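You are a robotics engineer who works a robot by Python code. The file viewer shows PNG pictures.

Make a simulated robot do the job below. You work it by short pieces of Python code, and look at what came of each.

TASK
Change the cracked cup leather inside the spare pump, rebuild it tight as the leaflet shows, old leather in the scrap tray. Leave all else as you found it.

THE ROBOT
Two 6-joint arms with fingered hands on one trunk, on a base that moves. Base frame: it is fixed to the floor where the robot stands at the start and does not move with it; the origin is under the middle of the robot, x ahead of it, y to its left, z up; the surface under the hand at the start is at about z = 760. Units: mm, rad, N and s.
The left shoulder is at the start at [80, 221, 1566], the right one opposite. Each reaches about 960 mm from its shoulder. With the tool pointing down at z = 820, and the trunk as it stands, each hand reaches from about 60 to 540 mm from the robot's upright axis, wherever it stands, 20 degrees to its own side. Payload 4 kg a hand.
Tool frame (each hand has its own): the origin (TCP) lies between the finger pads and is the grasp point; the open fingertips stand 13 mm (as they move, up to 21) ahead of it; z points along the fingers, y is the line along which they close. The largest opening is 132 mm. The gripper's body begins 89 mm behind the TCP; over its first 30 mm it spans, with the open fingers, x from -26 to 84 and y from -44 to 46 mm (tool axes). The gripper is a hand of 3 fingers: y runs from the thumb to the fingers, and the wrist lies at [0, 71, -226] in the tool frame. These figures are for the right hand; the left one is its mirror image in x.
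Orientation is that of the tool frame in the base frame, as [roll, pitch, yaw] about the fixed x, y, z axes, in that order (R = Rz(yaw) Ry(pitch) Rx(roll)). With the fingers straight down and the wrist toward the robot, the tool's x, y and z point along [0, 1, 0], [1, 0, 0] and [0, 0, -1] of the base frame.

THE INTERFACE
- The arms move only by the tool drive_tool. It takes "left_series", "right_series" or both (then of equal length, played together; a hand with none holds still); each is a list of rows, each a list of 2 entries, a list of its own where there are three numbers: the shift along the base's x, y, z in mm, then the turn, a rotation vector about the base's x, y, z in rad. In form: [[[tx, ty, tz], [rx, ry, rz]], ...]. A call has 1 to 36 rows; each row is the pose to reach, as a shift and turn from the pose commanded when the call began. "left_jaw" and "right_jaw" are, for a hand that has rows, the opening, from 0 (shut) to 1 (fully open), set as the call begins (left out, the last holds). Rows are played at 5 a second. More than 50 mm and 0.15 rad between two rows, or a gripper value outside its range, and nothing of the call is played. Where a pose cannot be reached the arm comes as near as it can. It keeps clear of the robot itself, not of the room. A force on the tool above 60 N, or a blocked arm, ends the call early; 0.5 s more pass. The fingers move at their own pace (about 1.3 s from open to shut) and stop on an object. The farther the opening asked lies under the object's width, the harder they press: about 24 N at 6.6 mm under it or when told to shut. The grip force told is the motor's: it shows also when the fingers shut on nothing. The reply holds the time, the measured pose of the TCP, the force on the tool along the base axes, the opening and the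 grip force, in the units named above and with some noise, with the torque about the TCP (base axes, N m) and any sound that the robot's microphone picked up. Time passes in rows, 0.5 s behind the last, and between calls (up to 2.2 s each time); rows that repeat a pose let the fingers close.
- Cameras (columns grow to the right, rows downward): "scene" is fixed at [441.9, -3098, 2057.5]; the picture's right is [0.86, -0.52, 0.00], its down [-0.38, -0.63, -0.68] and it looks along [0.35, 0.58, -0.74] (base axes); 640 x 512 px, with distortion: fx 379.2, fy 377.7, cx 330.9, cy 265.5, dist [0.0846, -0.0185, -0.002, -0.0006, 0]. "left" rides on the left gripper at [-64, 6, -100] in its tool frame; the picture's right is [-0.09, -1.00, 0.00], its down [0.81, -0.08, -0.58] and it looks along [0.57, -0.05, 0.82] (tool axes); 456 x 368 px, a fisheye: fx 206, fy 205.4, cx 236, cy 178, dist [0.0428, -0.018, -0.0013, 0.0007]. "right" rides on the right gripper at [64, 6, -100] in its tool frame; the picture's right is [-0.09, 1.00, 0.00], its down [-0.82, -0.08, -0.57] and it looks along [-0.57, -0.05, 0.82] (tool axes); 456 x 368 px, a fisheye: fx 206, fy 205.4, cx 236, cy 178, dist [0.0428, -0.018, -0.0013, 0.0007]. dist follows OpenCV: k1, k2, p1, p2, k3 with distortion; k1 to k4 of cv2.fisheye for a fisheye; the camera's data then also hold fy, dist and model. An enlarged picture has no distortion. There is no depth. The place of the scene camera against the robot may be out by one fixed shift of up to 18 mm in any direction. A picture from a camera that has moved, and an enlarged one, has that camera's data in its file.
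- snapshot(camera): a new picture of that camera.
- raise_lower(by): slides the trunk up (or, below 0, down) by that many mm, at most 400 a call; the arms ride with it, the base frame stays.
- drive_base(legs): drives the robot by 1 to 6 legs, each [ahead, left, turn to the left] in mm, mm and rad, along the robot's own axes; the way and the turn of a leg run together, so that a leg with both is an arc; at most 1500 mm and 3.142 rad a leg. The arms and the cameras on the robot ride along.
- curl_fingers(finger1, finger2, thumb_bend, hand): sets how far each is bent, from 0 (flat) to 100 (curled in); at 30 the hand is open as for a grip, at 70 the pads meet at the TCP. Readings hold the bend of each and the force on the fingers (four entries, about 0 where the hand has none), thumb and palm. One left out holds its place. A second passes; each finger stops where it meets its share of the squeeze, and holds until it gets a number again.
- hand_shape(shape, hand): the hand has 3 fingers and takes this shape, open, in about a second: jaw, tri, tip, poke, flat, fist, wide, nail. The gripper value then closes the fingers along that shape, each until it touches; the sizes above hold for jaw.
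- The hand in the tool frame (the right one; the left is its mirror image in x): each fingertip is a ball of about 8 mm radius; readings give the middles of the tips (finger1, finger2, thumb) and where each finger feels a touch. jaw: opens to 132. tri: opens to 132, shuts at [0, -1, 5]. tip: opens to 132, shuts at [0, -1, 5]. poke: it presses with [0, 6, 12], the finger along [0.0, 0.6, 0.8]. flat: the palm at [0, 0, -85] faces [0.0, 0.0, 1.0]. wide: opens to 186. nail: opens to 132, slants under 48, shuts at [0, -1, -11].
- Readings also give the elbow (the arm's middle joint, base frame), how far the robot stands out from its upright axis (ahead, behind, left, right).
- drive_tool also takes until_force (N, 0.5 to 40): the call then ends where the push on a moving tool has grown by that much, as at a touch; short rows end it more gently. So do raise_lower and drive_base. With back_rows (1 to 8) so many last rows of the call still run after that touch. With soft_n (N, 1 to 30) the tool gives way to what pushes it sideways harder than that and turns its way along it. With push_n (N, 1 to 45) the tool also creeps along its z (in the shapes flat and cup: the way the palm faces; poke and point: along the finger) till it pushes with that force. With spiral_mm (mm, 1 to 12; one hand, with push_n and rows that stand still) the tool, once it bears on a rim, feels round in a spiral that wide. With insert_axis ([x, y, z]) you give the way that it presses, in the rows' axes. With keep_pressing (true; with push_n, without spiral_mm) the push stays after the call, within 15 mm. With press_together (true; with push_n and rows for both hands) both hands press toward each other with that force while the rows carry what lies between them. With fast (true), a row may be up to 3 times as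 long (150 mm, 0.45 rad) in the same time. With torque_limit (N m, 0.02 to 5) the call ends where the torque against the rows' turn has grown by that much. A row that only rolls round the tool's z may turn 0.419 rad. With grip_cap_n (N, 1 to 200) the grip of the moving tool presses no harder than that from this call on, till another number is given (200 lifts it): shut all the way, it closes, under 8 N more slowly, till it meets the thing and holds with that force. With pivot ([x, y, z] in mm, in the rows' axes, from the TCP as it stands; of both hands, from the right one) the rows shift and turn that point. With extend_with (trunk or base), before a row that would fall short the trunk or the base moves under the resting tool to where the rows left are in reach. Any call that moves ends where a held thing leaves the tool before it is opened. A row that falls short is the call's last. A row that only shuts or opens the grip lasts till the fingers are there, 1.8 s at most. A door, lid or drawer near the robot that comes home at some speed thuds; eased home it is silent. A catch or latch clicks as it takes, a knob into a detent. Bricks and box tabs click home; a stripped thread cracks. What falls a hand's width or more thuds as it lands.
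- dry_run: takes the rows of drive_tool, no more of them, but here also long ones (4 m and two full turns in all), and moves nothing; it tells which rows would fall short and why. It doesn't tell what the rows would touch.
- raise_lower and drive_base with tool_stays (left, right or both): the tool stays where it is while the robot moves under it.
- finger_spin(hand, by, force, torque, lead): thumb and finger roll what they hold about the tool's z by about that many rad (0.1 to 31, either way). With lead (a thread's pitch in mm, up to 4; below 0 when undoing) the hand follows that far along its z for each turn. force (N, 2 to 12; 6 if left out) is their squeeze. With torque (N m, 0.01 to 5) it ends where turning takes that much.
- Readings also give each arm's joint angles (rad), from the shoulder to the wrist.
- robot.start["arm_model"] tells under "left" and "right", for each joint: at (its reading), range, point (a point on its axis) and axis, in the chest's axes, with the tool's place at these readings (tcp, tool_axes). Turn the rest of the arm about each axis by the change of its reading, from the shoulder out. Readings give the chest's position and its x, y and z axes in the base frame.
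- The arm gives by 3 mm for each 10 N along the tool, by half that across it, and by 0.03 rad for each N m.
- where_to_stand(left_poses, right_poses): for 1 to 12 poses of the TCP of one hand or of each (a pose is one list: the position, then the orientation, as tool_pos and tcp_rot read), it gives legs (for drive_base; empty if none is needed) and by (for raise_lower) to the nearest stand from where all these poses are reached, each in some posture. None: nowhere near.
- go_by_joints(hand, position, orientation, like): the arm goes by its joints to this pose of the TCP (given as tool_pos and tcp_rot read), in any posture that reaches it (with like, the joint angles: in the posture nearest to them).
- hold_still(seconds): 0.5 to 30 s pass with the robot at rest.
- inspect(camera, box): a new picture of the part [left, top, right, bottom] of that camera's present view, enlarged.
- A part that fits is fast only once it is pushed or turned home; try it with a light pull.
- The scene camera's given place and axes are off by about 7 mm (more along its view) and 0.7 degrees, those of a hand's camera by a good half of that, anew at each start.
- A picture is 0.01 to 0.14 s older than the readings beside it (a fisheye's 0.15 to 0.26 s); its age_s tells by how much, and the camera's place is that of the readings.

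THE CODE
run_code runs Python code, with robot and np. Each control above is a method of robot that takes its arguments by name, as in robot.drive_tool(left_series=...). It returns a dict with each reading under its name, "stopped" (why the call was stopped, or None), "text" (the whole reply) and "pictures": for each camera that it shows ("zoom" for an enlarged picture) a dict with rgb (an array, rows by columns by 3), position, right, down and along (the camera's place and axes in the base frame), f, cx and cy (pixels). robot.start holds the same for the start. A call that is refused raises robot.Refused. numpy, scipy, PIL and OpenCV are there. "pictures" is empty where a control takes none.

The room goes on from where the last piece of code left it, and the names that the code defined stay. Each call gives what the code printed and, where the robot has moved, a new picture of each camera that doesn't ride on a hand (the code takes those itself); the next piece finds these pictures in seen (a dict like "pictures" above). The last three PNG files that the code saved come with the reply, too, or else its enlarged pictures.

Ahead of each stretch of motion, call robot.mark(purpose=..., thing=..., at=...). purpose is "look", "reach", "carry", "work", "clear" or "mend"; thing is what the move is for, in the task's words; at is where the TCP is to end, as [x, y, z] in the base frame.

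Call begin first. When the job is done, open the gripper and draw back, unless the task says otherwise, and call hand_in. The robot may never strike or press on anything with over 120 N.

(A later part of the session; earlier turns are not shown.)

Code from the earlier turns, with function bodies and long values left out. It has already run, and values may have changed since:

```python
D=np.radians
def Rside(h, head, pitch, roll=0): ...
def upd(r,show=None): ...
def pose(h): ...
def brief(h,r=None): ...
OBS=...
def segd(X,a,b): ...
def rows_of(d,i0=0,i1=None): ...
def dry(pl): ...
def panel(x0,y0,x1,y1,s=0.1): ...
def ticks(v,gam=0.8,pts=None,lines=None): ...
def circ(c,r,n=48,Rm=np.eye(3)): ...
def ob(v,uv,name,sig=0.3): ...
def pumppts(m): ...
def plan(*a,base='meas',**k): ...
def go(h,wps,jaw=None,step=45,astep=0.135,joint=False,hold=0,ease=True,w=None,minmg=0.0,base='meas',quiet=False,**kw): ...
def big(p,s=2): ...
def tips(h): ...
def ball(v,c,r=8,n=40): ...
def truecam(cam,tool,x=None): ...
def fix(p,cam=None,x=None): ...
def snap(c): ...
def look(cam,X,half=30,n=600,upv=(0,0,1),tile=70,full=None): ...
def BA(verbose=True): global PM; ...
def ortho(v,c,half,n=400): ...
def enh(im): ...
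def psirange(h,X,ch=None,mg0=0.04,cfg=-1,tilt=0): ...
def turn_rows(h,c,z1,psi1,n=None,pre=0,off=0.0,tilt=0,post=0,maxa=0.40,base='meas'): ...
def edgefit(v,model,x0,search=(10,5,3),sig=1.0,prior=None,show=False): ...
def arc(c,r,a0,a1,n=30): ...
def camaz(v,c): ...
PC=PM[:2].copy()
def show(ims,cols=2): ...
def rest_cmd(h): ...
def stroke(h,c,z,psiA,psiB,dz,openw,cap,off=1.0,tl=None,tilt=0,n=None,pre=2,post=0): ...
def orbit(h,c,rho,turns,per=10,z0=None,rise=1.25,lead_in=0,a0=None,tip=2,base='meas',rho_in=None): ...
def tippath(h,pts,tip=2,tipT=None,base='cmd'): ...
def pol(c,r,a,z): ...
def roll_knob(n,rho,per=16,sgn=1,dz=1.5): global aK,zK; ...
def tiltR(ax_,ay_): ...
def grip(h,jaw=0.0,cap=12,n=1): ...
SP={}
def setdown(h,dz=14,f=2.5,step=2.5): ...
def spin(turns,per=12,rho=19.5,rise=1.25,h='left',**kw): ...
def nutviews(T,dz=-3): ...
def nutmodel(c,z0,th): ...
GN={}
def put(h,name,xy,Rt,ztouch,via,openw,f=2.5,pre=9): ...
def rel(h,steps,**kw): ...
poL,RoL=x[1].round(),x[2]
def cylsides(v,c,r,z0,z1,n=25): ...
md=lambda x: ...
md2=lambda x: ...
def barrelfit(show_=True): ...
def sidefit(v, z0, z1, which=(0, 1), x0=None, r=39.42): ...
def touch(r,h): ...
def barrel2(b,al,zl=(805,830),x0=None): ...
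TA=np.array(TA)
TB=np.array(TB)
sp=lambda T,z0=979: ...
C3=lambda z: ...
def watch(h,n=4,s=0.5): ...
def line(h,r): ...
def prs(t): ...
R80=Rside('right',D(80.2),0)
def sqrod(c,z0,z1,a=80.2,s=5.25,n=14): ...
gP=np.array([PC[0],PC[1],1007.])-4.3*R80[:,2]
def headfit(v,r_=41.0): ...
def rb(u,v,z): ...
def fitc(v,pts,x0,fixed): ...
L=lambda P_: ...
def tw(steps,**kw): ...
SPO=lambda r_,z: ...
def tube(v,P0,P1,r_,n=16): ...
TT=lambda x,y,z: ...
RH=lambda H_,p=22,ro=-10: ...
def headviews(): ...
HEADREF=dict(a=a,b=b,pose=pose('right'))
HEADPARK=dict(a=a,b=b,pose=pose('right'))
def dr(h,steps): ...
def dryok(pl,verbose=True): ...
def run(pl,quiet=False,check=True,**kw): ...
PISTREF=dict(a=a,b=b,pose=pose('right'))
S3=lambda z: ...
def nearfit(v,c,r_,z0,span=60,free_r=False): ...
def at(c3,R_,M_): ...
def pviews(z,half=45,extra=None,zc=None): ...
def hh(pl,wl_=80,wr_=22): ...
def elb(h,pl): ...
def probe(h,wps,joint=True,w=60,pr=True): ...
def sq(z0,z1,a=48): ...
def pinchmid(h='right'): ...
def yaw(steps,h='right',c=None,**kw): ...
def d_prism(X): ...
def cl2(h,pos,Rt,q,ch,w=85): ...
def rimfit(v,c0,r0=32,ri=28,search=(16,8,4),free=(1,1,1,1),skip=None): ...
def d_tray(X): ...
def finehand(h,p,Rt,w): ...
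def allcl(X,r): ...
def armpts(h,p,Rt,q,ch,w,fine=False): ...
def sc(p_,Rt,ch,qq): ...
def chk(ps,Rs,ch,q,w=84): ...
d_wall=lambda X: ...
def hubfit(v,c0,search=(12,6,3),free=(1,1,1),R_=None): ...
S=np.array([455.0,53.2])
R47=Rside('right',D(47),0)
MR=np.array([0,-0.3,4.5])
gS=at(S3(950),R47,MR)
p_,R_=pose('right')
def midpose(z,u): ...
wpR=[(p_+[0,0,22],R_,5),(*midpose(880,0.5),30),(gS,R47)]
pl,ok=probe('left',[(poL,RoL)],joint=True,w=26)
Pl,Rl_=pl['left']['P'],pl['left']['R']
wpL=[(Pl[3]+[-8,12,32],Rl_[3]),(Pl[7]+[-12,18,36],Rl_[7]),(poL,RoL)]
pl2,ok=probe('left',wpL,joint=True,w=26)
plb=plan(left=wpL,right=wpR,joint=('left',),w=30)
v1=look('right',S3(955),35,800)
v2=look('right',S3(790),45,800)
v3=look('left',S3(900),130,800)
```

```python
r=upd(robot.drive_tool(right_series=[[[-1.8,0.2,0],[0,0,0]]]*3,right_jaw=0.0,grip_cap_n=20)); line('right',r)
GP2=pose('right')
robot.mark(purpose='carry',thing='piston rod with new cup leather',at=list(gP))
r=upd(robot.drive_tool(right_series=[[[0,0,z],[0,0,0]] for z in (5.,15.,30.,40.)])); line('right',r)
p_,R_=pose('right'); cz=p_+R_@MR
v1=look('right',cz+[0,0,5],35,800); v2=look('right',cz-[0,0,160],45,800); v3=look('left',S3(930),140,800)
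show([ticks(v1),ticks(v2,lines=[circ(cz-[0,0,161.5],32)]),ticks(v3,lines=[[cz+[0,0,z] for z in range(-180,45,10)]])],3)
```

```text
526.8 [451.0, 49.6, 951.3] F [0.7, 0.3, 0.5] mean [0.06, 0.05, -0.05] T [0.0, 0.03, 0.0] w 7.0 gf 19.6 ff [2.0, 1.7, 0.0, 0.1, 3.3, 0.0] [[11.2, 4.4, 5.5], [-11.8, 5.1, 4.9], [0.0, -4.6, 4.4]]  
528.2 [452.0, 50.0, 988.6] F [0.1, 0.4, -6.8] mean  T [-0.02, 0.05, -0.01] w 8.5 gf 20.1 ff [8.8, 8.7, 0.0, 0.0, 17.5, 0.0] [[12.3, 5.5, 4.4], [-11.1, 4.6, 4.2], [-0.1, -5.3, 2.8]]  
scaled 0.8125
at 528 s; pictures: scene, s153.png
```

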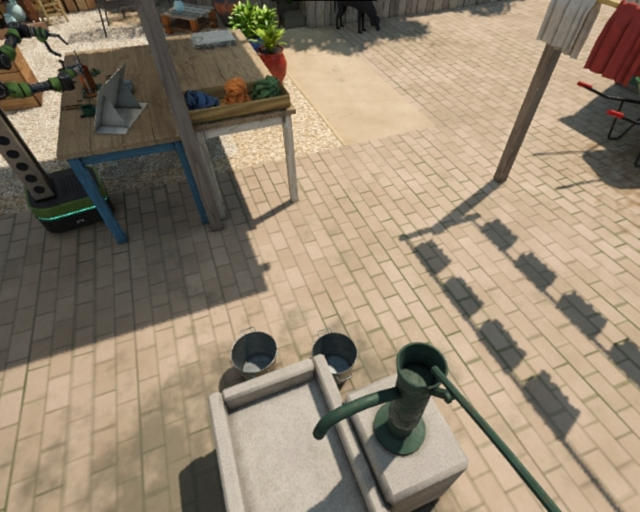

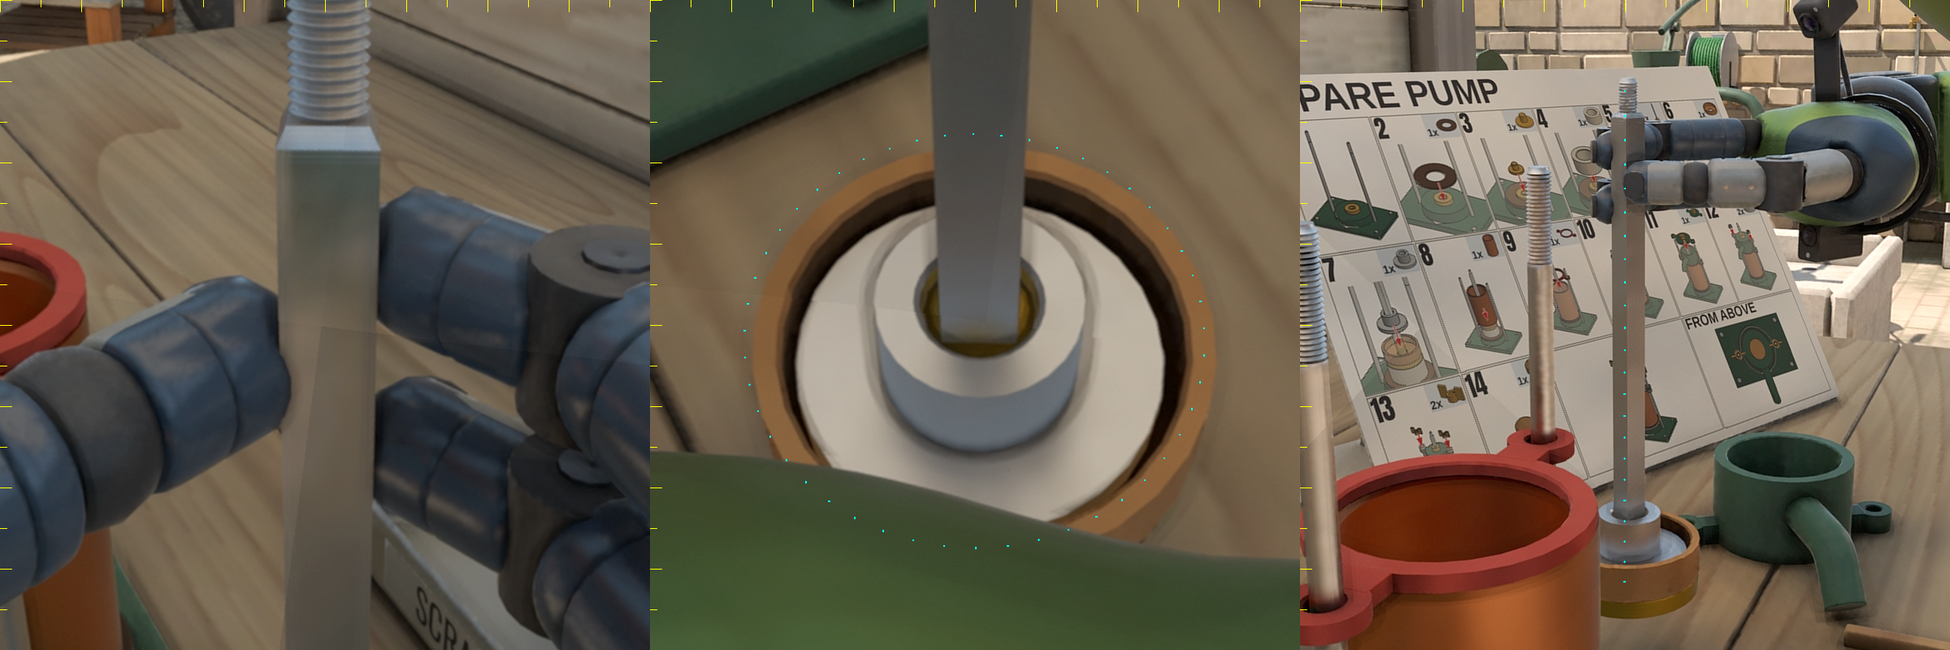

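```python
wp=[(np.array([440,62,1075.]),Rside('right',D(49),0),40),(np.array([392,130,1125.]),Rside('right',D(55),0),35),(np.array([396,244,1134.]),Rside('right',D(70),0),30),(np.array([467.2,231.2,1130.]),R80)]
pl,ok=probe('right',wp,joint=False,w=10); print(min(hh(pl,80,10)))
pl=plan(right=wp,step=10,w=10,verbose=False); Cc=np.array([p1+R1@MR for p1,R1 in zip(pl['right']['P'],pl['right']['R'])])
print('rodA',(np.linalg.norm(Cc[:,:2]-TA[:2],axis=1)-36).min(),'rodB',(np.linalg.norm(Cc[:,:2]-TB[:2],axis=1)-36).min(), 'barrel',[round(c[2]-191-920) for c in Cc if np.linalg.norm(c[:2]-PC[:2])<32+70][:3])
assert ok
OBS['piston']=(S3(760),S3(761),1)
r=go('right',wp,step=34); line('right',r)
va=look('left',C3(950),60,900); vb=look('right',C3(965),45,900)
show([ticks(va),ticks(vb),ticks(PISTREF['a']),ticks(PISTREF['b'])],2)
```

```text
ok 10 {'pump': 158, 'rod': 292, 'rodA': 86, 'rodB': 111, 'knob': 425, 'head': 143, 'piston': -6, 'table': 195, 'leaflet': 179} 0.39
160
rodA 23.98128517442906 rodB 20.17723987172579 barrel [17, 17, 18]
right rows 12 min margin 0.39@11 max dq 0.15 q [-0.48  0.28  0.    1.58  1.58 -1.62  0.28] {}
right t 531.8 pos [ 466.4  230.2 1131.3] rpy [-139.1  -89.9   39.3] F [-0.2, -0.6, -6.3] T [-0.02, -0.03, 0.01] w 8.6 gf 19.7 ff [9.1, 9.6, 0.1, 0.1, 18.8, 0.0] | stopped: None
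   ["right joints allow a turn about the tool's z of: [2.618, -3.316]", 'stops so far: 2, the hardest at 91 N']
531.8 [466.4, 230.2, 1131.3] F [-0.2, -0.6, -6.3] mean  T [-0.02, -0.03, 0.01] w 8.6 gf 19.7 ff [9.1, 9.6, 0.1, 0.1, 18.8, 0.0] [[11.3, 5.5, 3.2], [-12.6, 5.7, 3.5], [0.2, -5.1, 3.0]]
at 532 s; pictures: scene, s154.png
```

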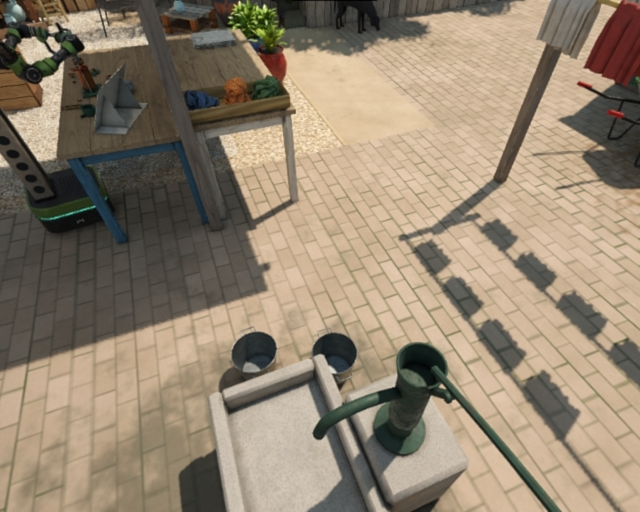

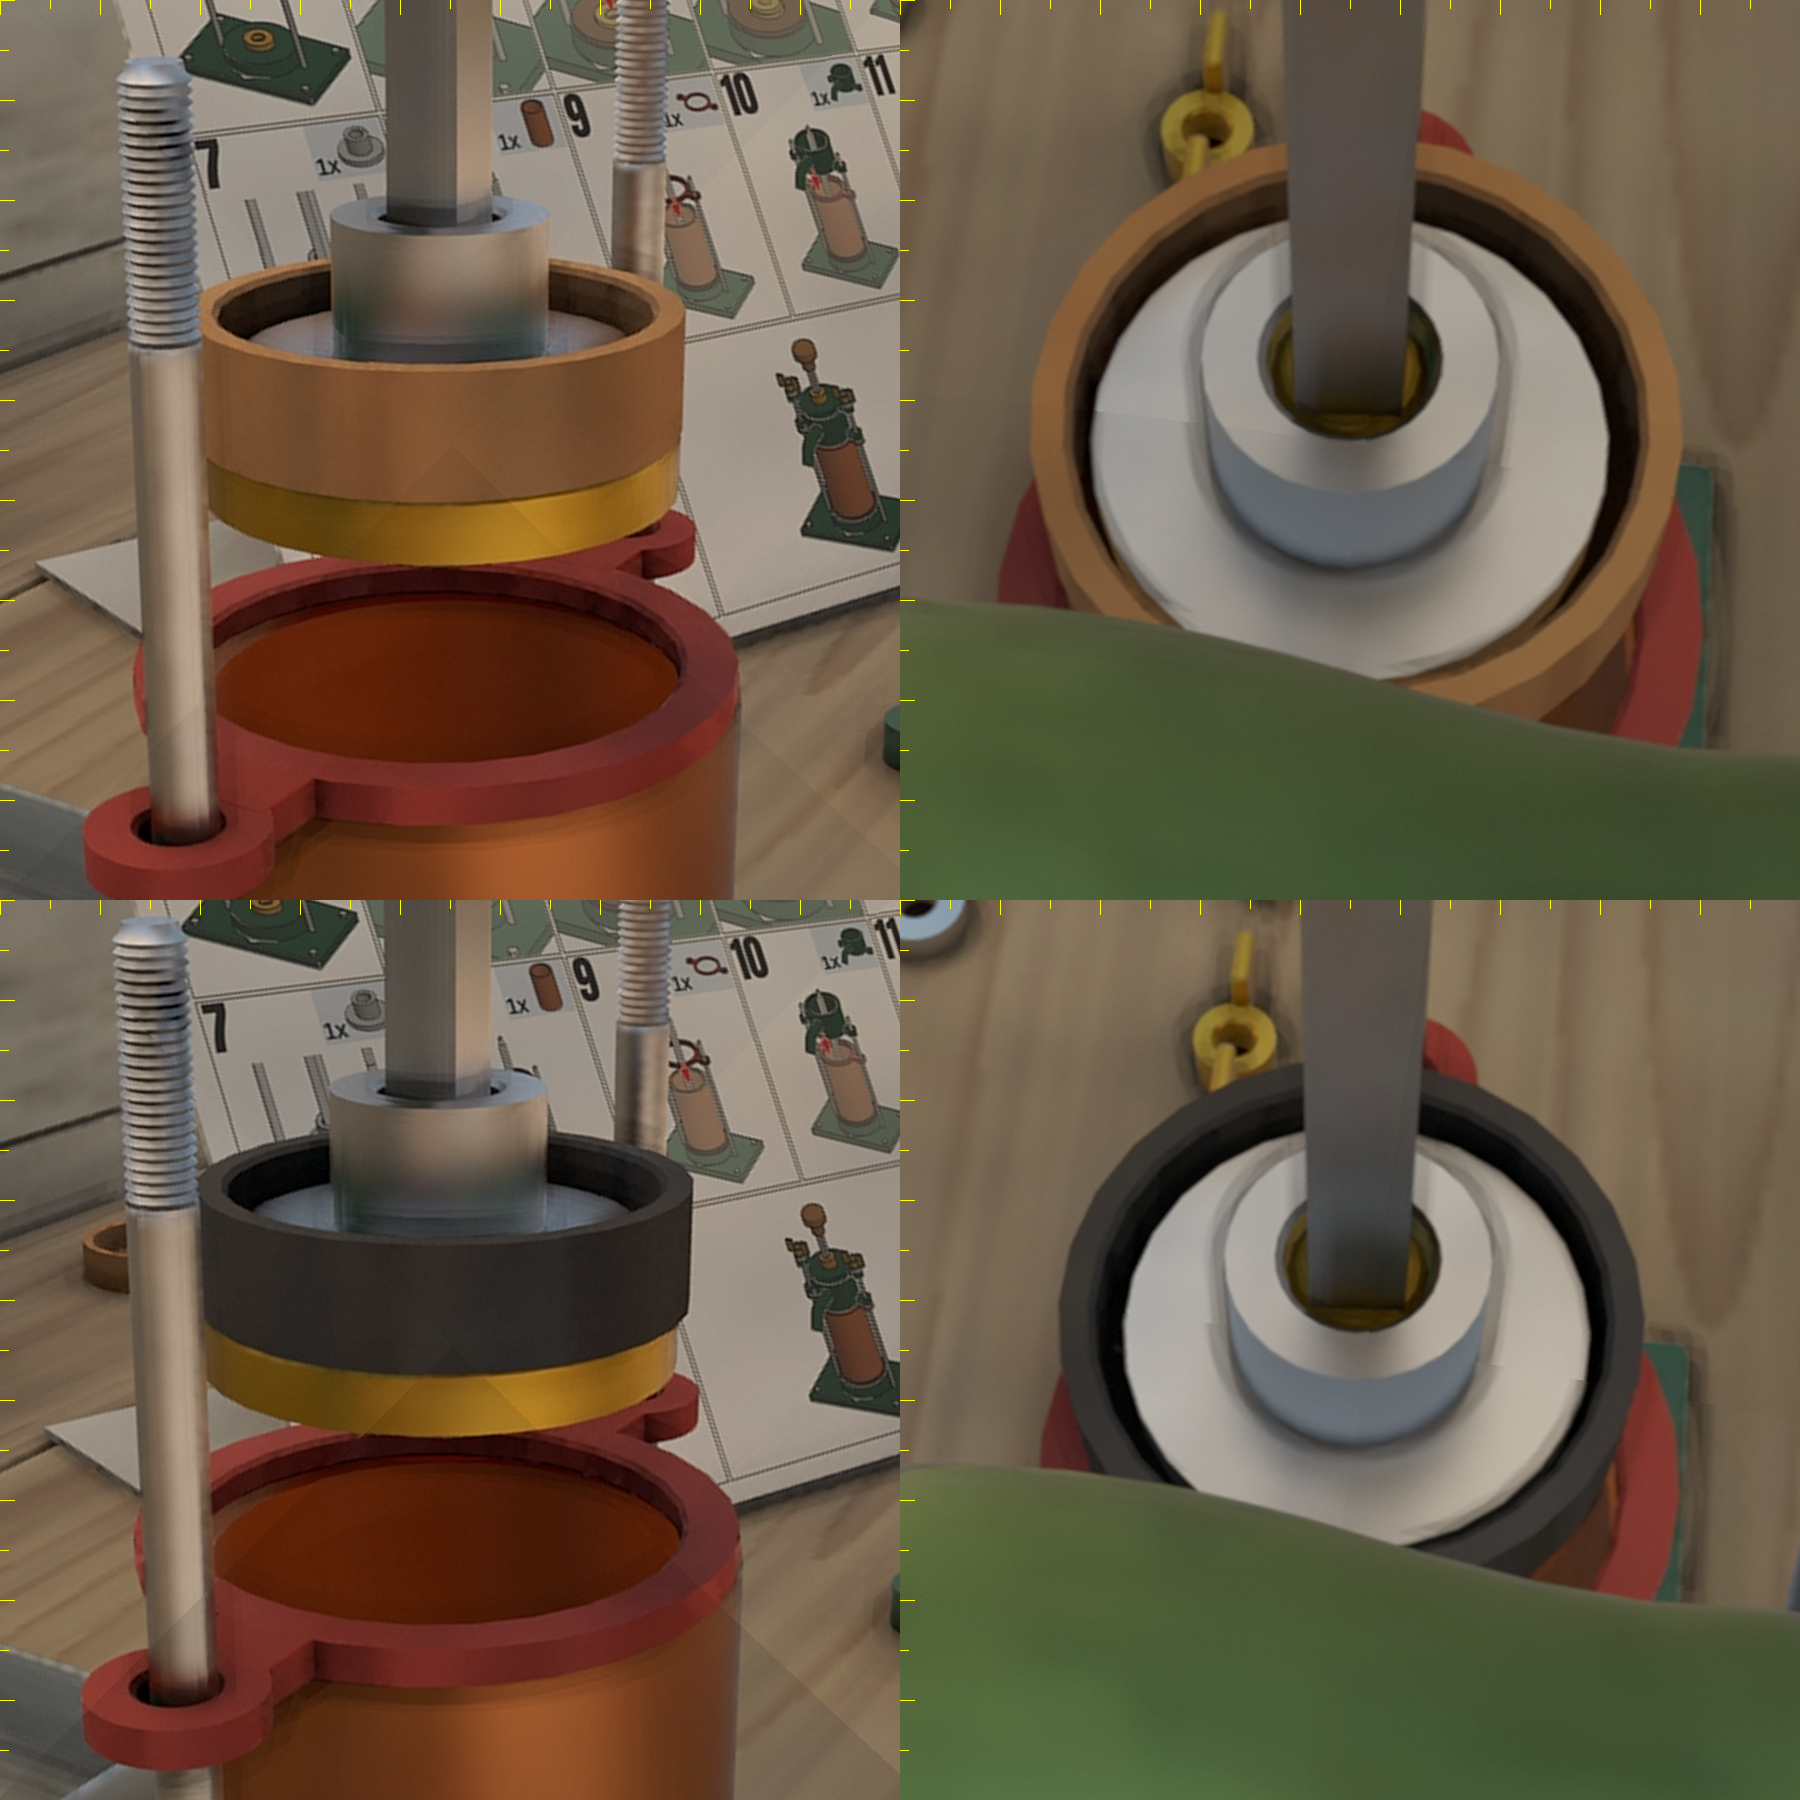

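```python
r=upd(robot.drive_tool(right_series=[[[0,-0.4,-z],[0,0,0]] for z in (6.,12.,18.,22.,26.,30.,34.,38.,42.,46.,51.,56.)],until_force=3)); line('right',r)
va=look('left',C3(925),60,900); vb=look('right',C3(920),50,900)
show([ticks(va),ticks(vb)],2)
```

```text
534.9 [468.4, 231.3, 1075.2] F [-0.1, 0.2, -6.6] mean  T [-0.02, -0.02, -0.02] w 8.4 gf 20.2 ff [8.5, 9.6, 0.0, 0.1, 17.9, 0.1] [[12.4, 5.2, 4.4], [-11.6, 5.4, 4.5], [0.5, -5.4, 3.1]]
at 535 s; pictures: scene, s155.png
```

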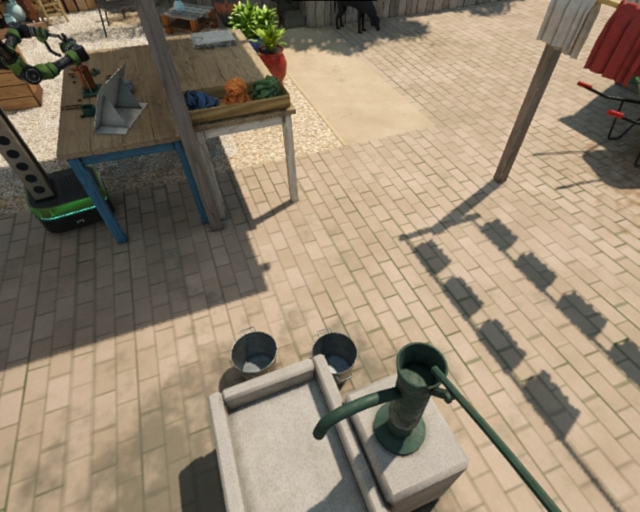

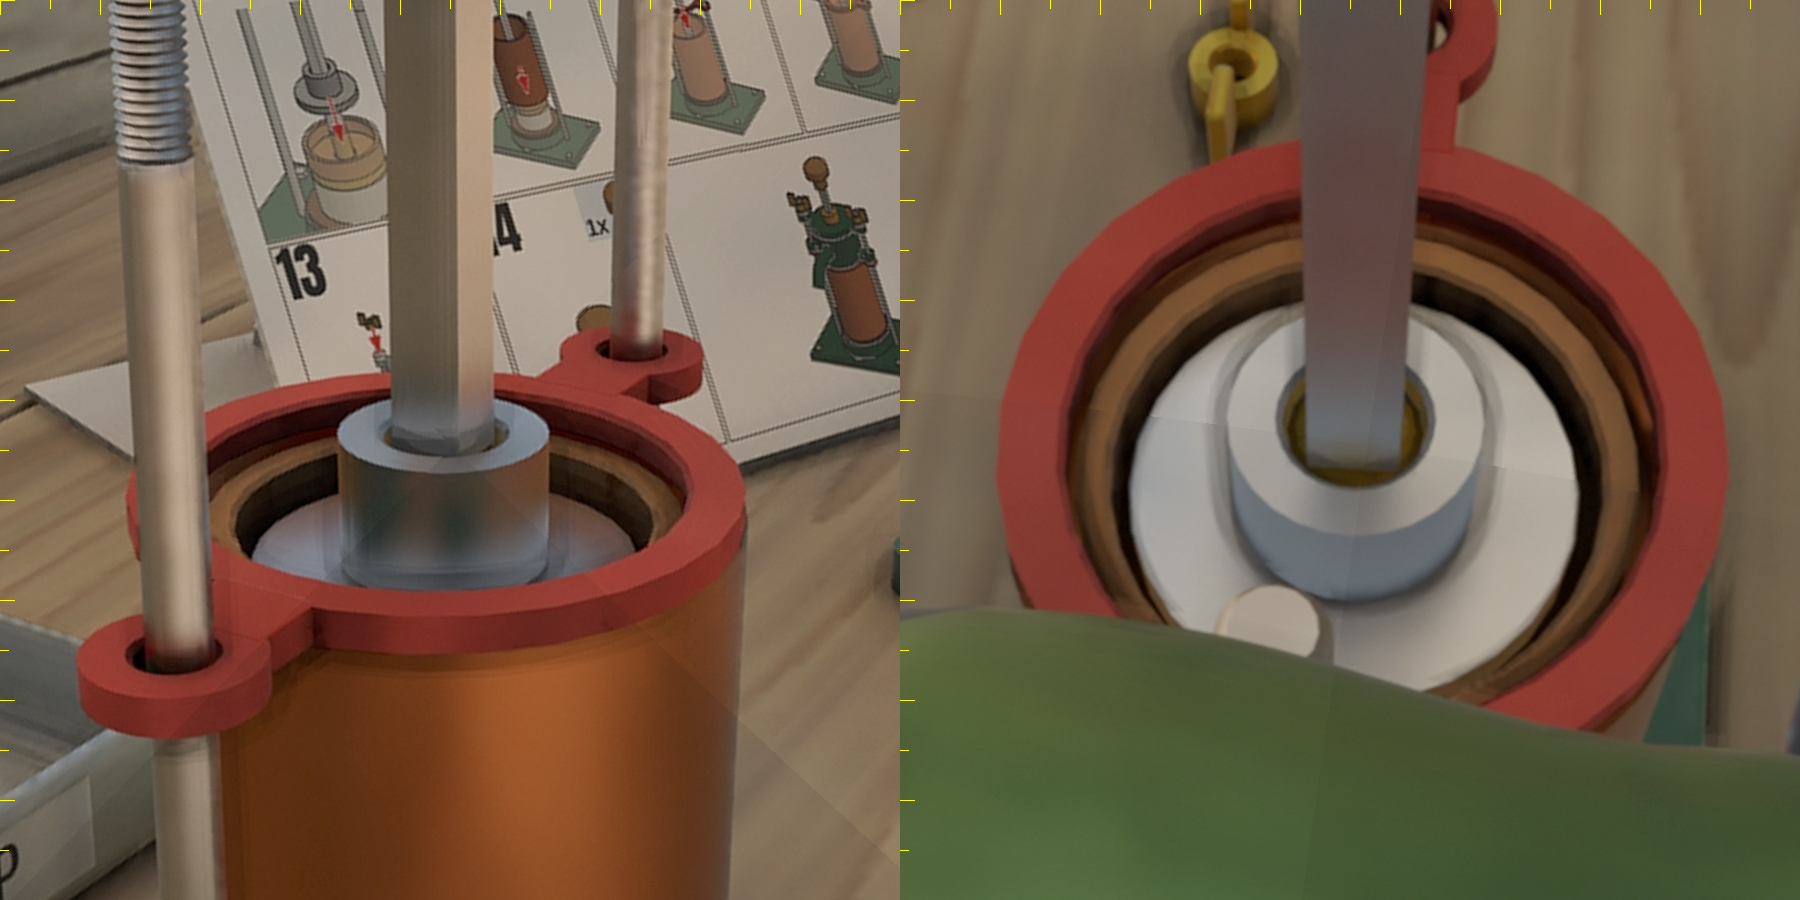

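```python
r=upd(robot.drive_tool(right_series=[[[-0.8*min(1,z/30),-0.6*min(1,z/30),-float(z)],[0,0,0]] for z in (8,20,32,43,51,56)])); line('right',r)
r=setdown('right',16,f=4.5,step=2.5); line('right',r)
va=look('left',C3(1000),65,900); vb=look('right',C3(1000),50,900)
show([ticks(va,pts=[C3(1051.3),C3(1037.5),TA,TB]),ticks(vb,pts=[C3(1051.3),C3(1037.5),TA,TB])],2)
```

```text
536.6 [468.0, 229.1, 1019.8] F [0.3, -0.9, -7.0] mean  T [-0.03, -0.05, -0.02] w 8.4 gf 19.6 ff [8.3, 9.6, 0.0, 0.0, 17.9, 0.0] [[12.0, 5.2, 3.6], [-11.1, 4.8, 3.3], [0.6, -5.1, 2.2]]  
right t 538.5 pos [ 467.2  230.4 1009.6] rpy [-139.1  -89.9   39.3] F [-0.4, -0.8, -2.8] T [0.03, -0.03, -0.02] w 8.4 gf 20.3 ff [7.9, 9.8, 0.0, 0.0, 18.0, 0.0] | stopped: stopped in row 7 (right hand): the force on the tool changed by as much as was asked; the commanded pose now lies on the row's line, as far along as the tool got
   ["right joints allow a turn about the tool's z of: [2.443, -2.967]", 'stops so far: 2, the hardest at 91 N', "stopped in row 7 (right hand): the force on the tool changed by as much as was asked; the commanded pose now lies on the row's line, as far along as the tool got"]
538.5 [467.2, 230.4, 1009.6] F [-0.4, -0.8, -2.8] mean  T [0.03, -0.03, -0.02] w 8.4 gf 20.3 ff [7.9, 9.8, 0.0, 0.0, 18.0, 0.0] [[12.2, 5.1, 3.2], [-12.1, 4.8, 3.9], [-0.3, -5.0, 3.1]] stopped in row 7 (right hand): the force on the tool changed by as much as was asked; the commanded pose now lies on the row's line, as far along as the tool got
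at 538 s; pictures: scene, s156.png
```

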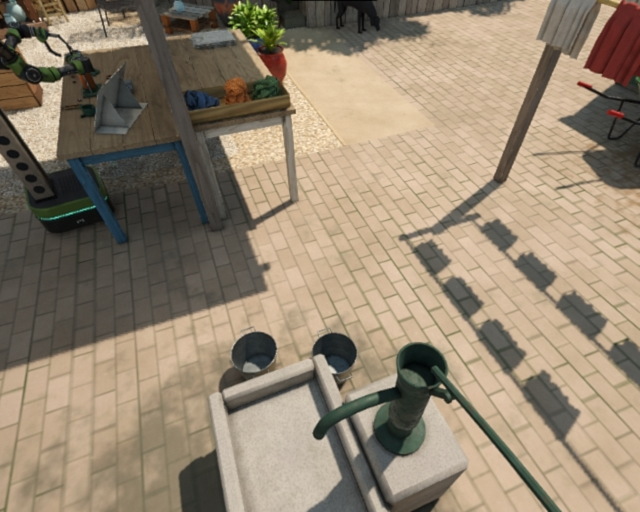

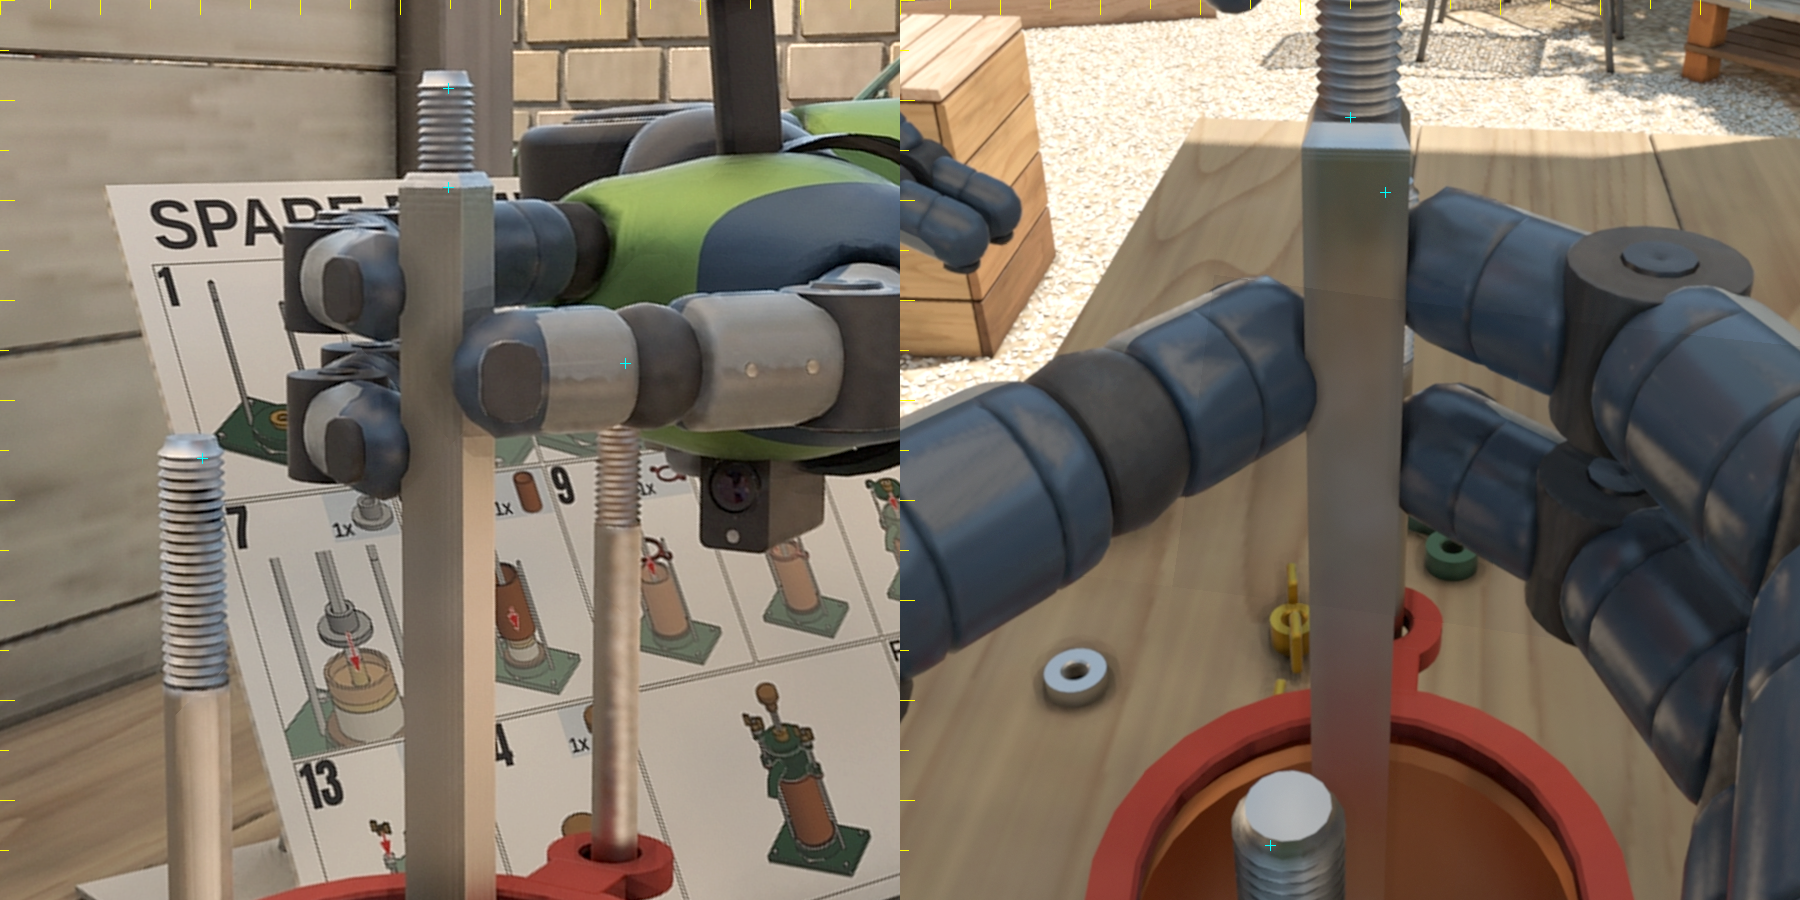

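```python
robot.mark(purpose='clear',thing='piston rod',at=[452,140,1020])
r=upd(robot.drive_tool(right_series=[[[0,0,-0.8],[0,0,0]]],right_jaw=36/132,grip_cap_n=200)); line('right',r)
OBS['rod']=(C3(760),C3(1051),7)
print(SP['head'],GN['head'],HEADREF.keys(),HEADPARK.keys() if hasattr(HEADPARK,'keys') else len(HEADPARK))
va=look('left',C3(1000),65,900); vb=look('right',C3(1000),50,900)
show([ticks(va,pts=[C3(1051.3),C3(1037.5),TA,TB]),ticks(vb,pts=[C3(1051.3),C3(1037.5),TA,TB])],2)
```

```text
539.7 [465.5, 230.2, 1010.0] F [0.3, 0.2, 0.9] mean  T [0.01, -0.01, -0.01] w 37.6 gf 0.2 ff [0.0, 0.0, 0.0, 0.1, 0.0, 0.0]   
(array([ 393.3, -109.4,  778.9]), array([[ 0.29,  0.39,  0.87],
       [ 0.28, -0.91,  0.31],
       [ 0.91,  0.16, -0.37]])) (array([466.8, 233. , 938.3]), array([[-0.08,  0.97,  0.22],
       [ 0.4 , -0.17,  0.9 ],
       [ 0.91,  0.16, -0.37]])) dict_keys(['a', 'b', 'pose']) dict_keys(['a', 'b', 'pose'])
at 540 s; pictures: scene, s157.png
```

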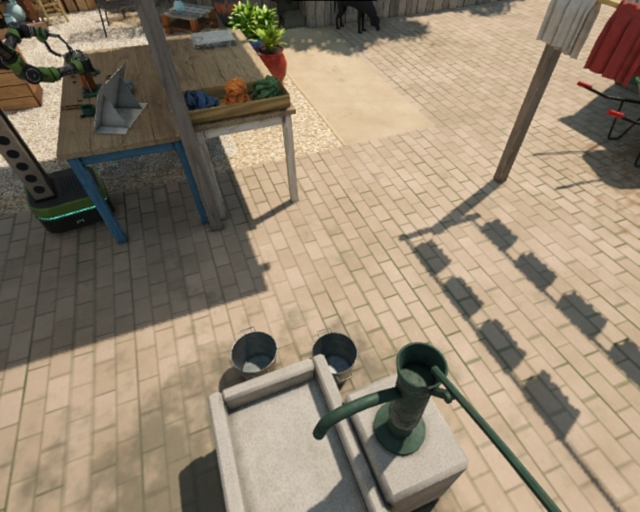

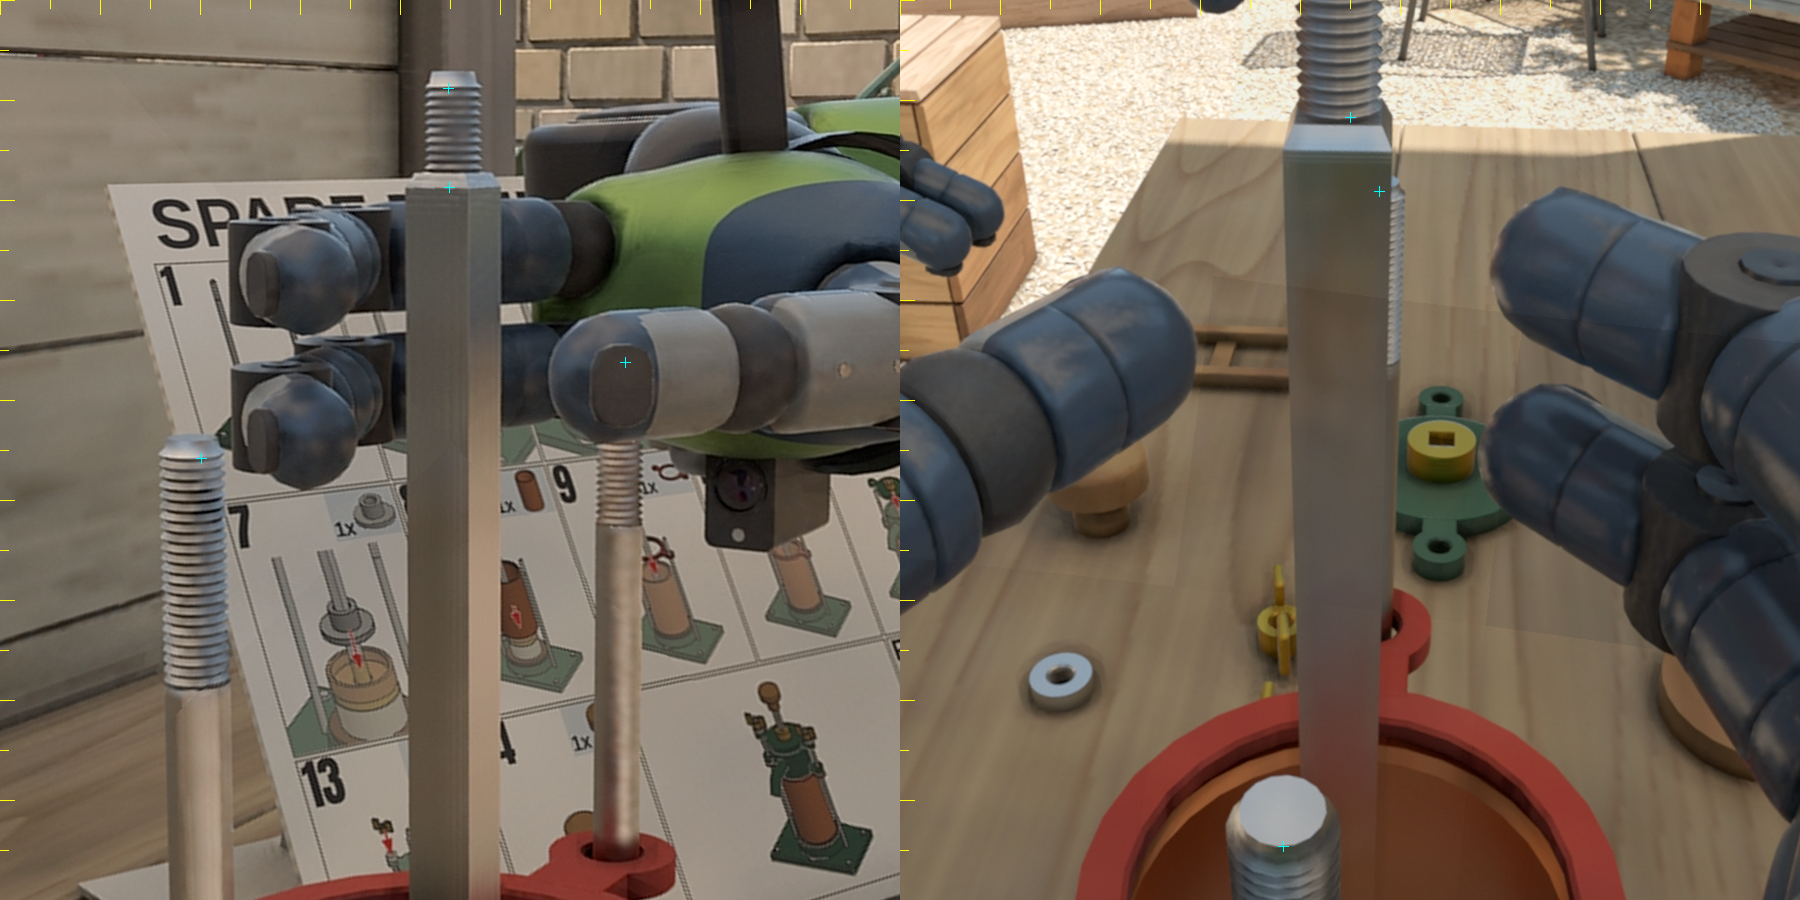

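```python
show([ticks(HEADPARK['a']),ticks(HEADPARK['b']),ticks(HEADREF['a']),ticks(HEADREF['b'])],2); print(HEADPARK['pose'],HEADREF['pose'])
p_,R_=pose('right'); h80=np.array([np.cos(D(80.2)),np.sin(D(80.2)),0]); pH,RHp=SP['head']; h20=np.array([np.cos(D(20)),np.sin(D(20)),0])
for Hh,back in ((20,22),(14,22),(10,20),(6,20)):
    wp=[(p_-h80*85+[0,0,18],R_,25),(np.array([425,10,960.]),RH(35,10,-3),60),(pH-h20*back+[0,0,75],RH(min(Hh,8)),25),(pH-h20*back+[0,0,8],RH(Hh))]
    print(Hh,back,end=''); pl,ok=probe('right',wp,joint=False,w=96)
```

```text
(array([ 393.4, -110.8,  779. ]), array([[ 0.29,  0.39,  0.87],
       [ 0.28, -0.91,  0.31],
       [ 0.91,  0.16, -0.37]])) (array([ 467.2,  234.9, 1032. ]), array([[-0.08,  0.97,  0.22],
       [ 0.4 , -0.17,  0.9 ],
       [ 0.91,  0.16, -0.38]]))
20 22  ok 14 {'pump': 77, 'rod': 44, 'rodA': 32, 'rodB': 78, 'knob': 367, 'head': 4, 'piston': 146, 'table': 7, 'leaflet': 76} 0.27
14 22  ok 14 {'pump': 77, 'rod': 44, 'rodA': 32, 'rodB': 78, 'knob': 367, 'head': 2, 'piston': 142, 'table': 7, 'leaflet': 80} 0.27
10 20  ok 14 {'pump': 77, 'rod': 44, 'rodA': 32, 'rodB': 78, 'knob': 367, 'head': -1, 'piston': 137, 'table': 7, 'leaflet': 81} 0.27
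6 20  ok 14 {'pump': 77, 'rod': 44, 'rodA': 32, 'rodB': 78, 'knob': 367, 'head': -2, 'piston': 134, 'table': 7, 'leaflet': 84} 0.27
at 540 s; pictures: scene, s158.png
```

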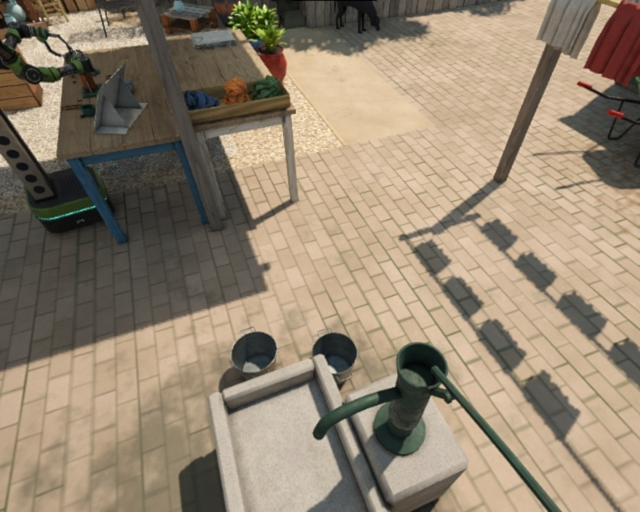

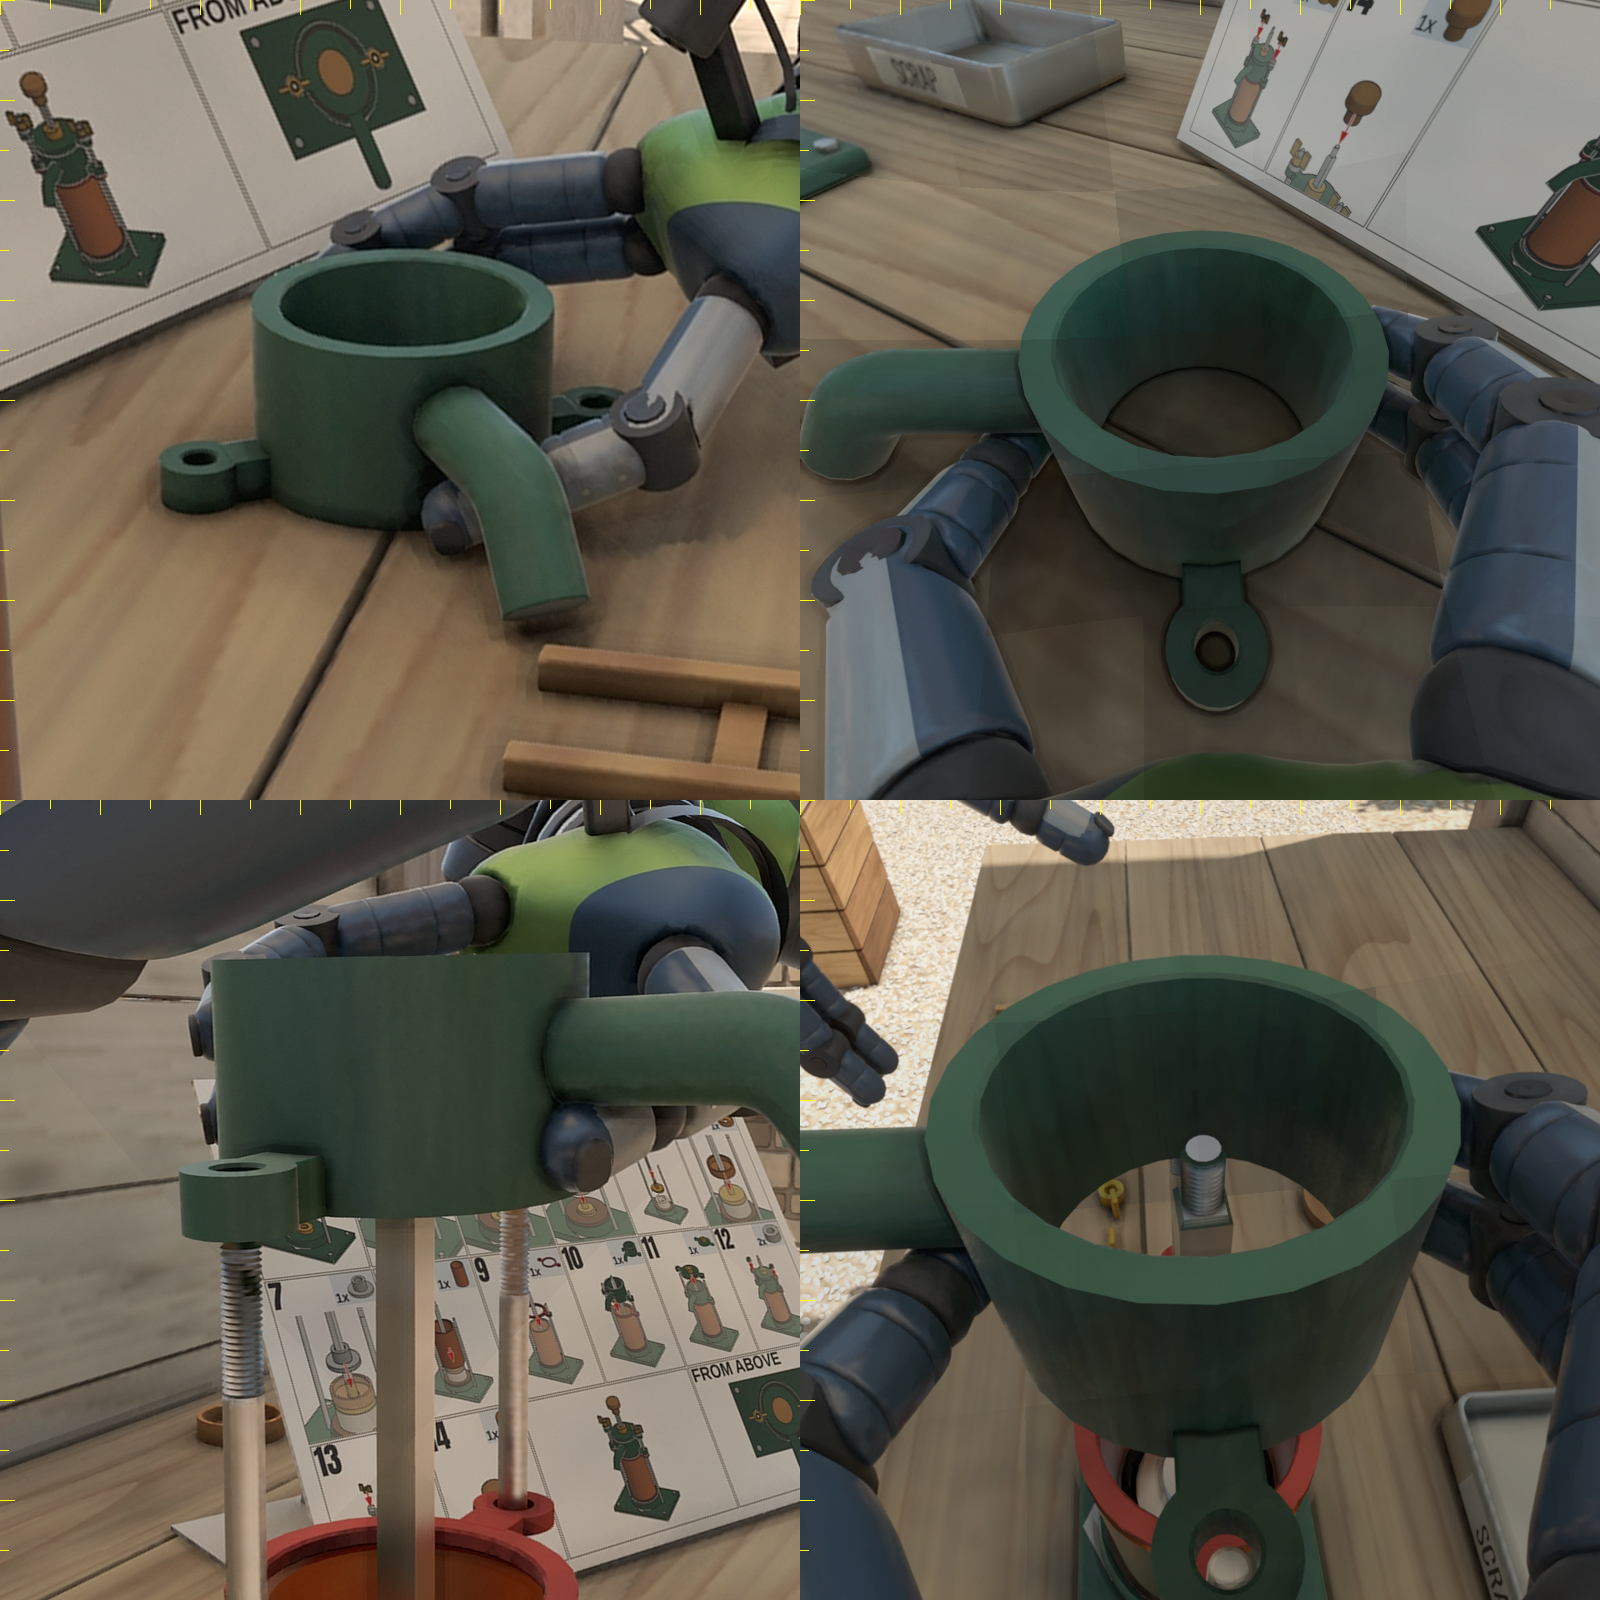

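```python
robot.mark(purpose='reach',thing='head',at=list(pH))
for Hh,H2,back in ((20,20,31),(20,12,31),(16,8,31),(12,6,31),(12,6,27)):
    wp=[(p_-h80*88+[0,0,20],R_,25),(np.array([425,10,960.]),RH(35,10,-3),60),(pH-h20*back+[0,0,78],RH(H2),25),(pH-h20*back+[0,0,9],RH(Hh))]
    print(Hh,H2,back,end=''); pl,ok=probe('right',wp,joint=False,w=94)
    if ok: break
assert ok
print(elb('right',pl)[-5:])
r=go('right',wp,jaw=94/132,step=40)
HC=np.array([396.,-109,809]); vb=look('right',HC-[0,0,20],75,900); va=look('left',HC-[0,0,25],70,900)
show([ticks(va,lines=[circ(HC,41,90)]+[ball(va,t) for t in tips('right')]),ticks(vb,lines=[circ(HC,41,90)]+[ball(vb,t) for t in tips('right')])],2)
```

```text
20 20 31  FAIL row 12 of 14 [ 365. -119.  841.] [ 0.25 -0.6   0.    1.82  1.25 -1.25 -0.13] [-101. -179. 1092.] (row 12: the arm would meet the robot's body; short by 23.0 mm and 0.035 rad; th
20 12 31  FAIL row 14 of 15 [ 364. -120.  805.] [ 0.22 -0.57  0.    1.68  1.31 -1.16 -0.22] [ -92. -187. 1086.] (row 14: the arm would meet the robot's body; short by 15.0 mm and 0.035 rad; th
16 8 31  ok 15 {'pump': 76, 'rod': 42, 'rodA': 31, 'rodB': 76, 'knob': 366, 'head': 6, 'piston': 152, 'table': 9, 'leaflet': 85} 0.27
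[[-109. -250. 1094.]
 [-126. -244. 1104.]
 [-125. -222. 1103.]
 [-102. -202. 1090.]
 [ -89. -195. 1084.]]
right rows 16 min margin 0.26@2 max dq 0.13 q [ 0.17 -0.56  0.    1.62  1.36 -1.08 -0.26] {'rod': 42, 'rodA': 28, 'head': 6, 'table': 9}
right t 543.5 pos [ 363.2 -122.5  788.4] rpy [156.5 -66.2  41.3] F [0.5, -0.8, 0.2] T [0.02, -0.02, 0.0] w 92.6 gf 0.0 ff [0.0, 0.1, 0.0, 0.0, 0.1, 0.0] | stopped: None
   ["right joints allow a turn about the tool's z of: [0.175, -4.538]", 'stops so far: 2, the hardest at 91 N']
at 544 s; pictures: scene, s159.png
```

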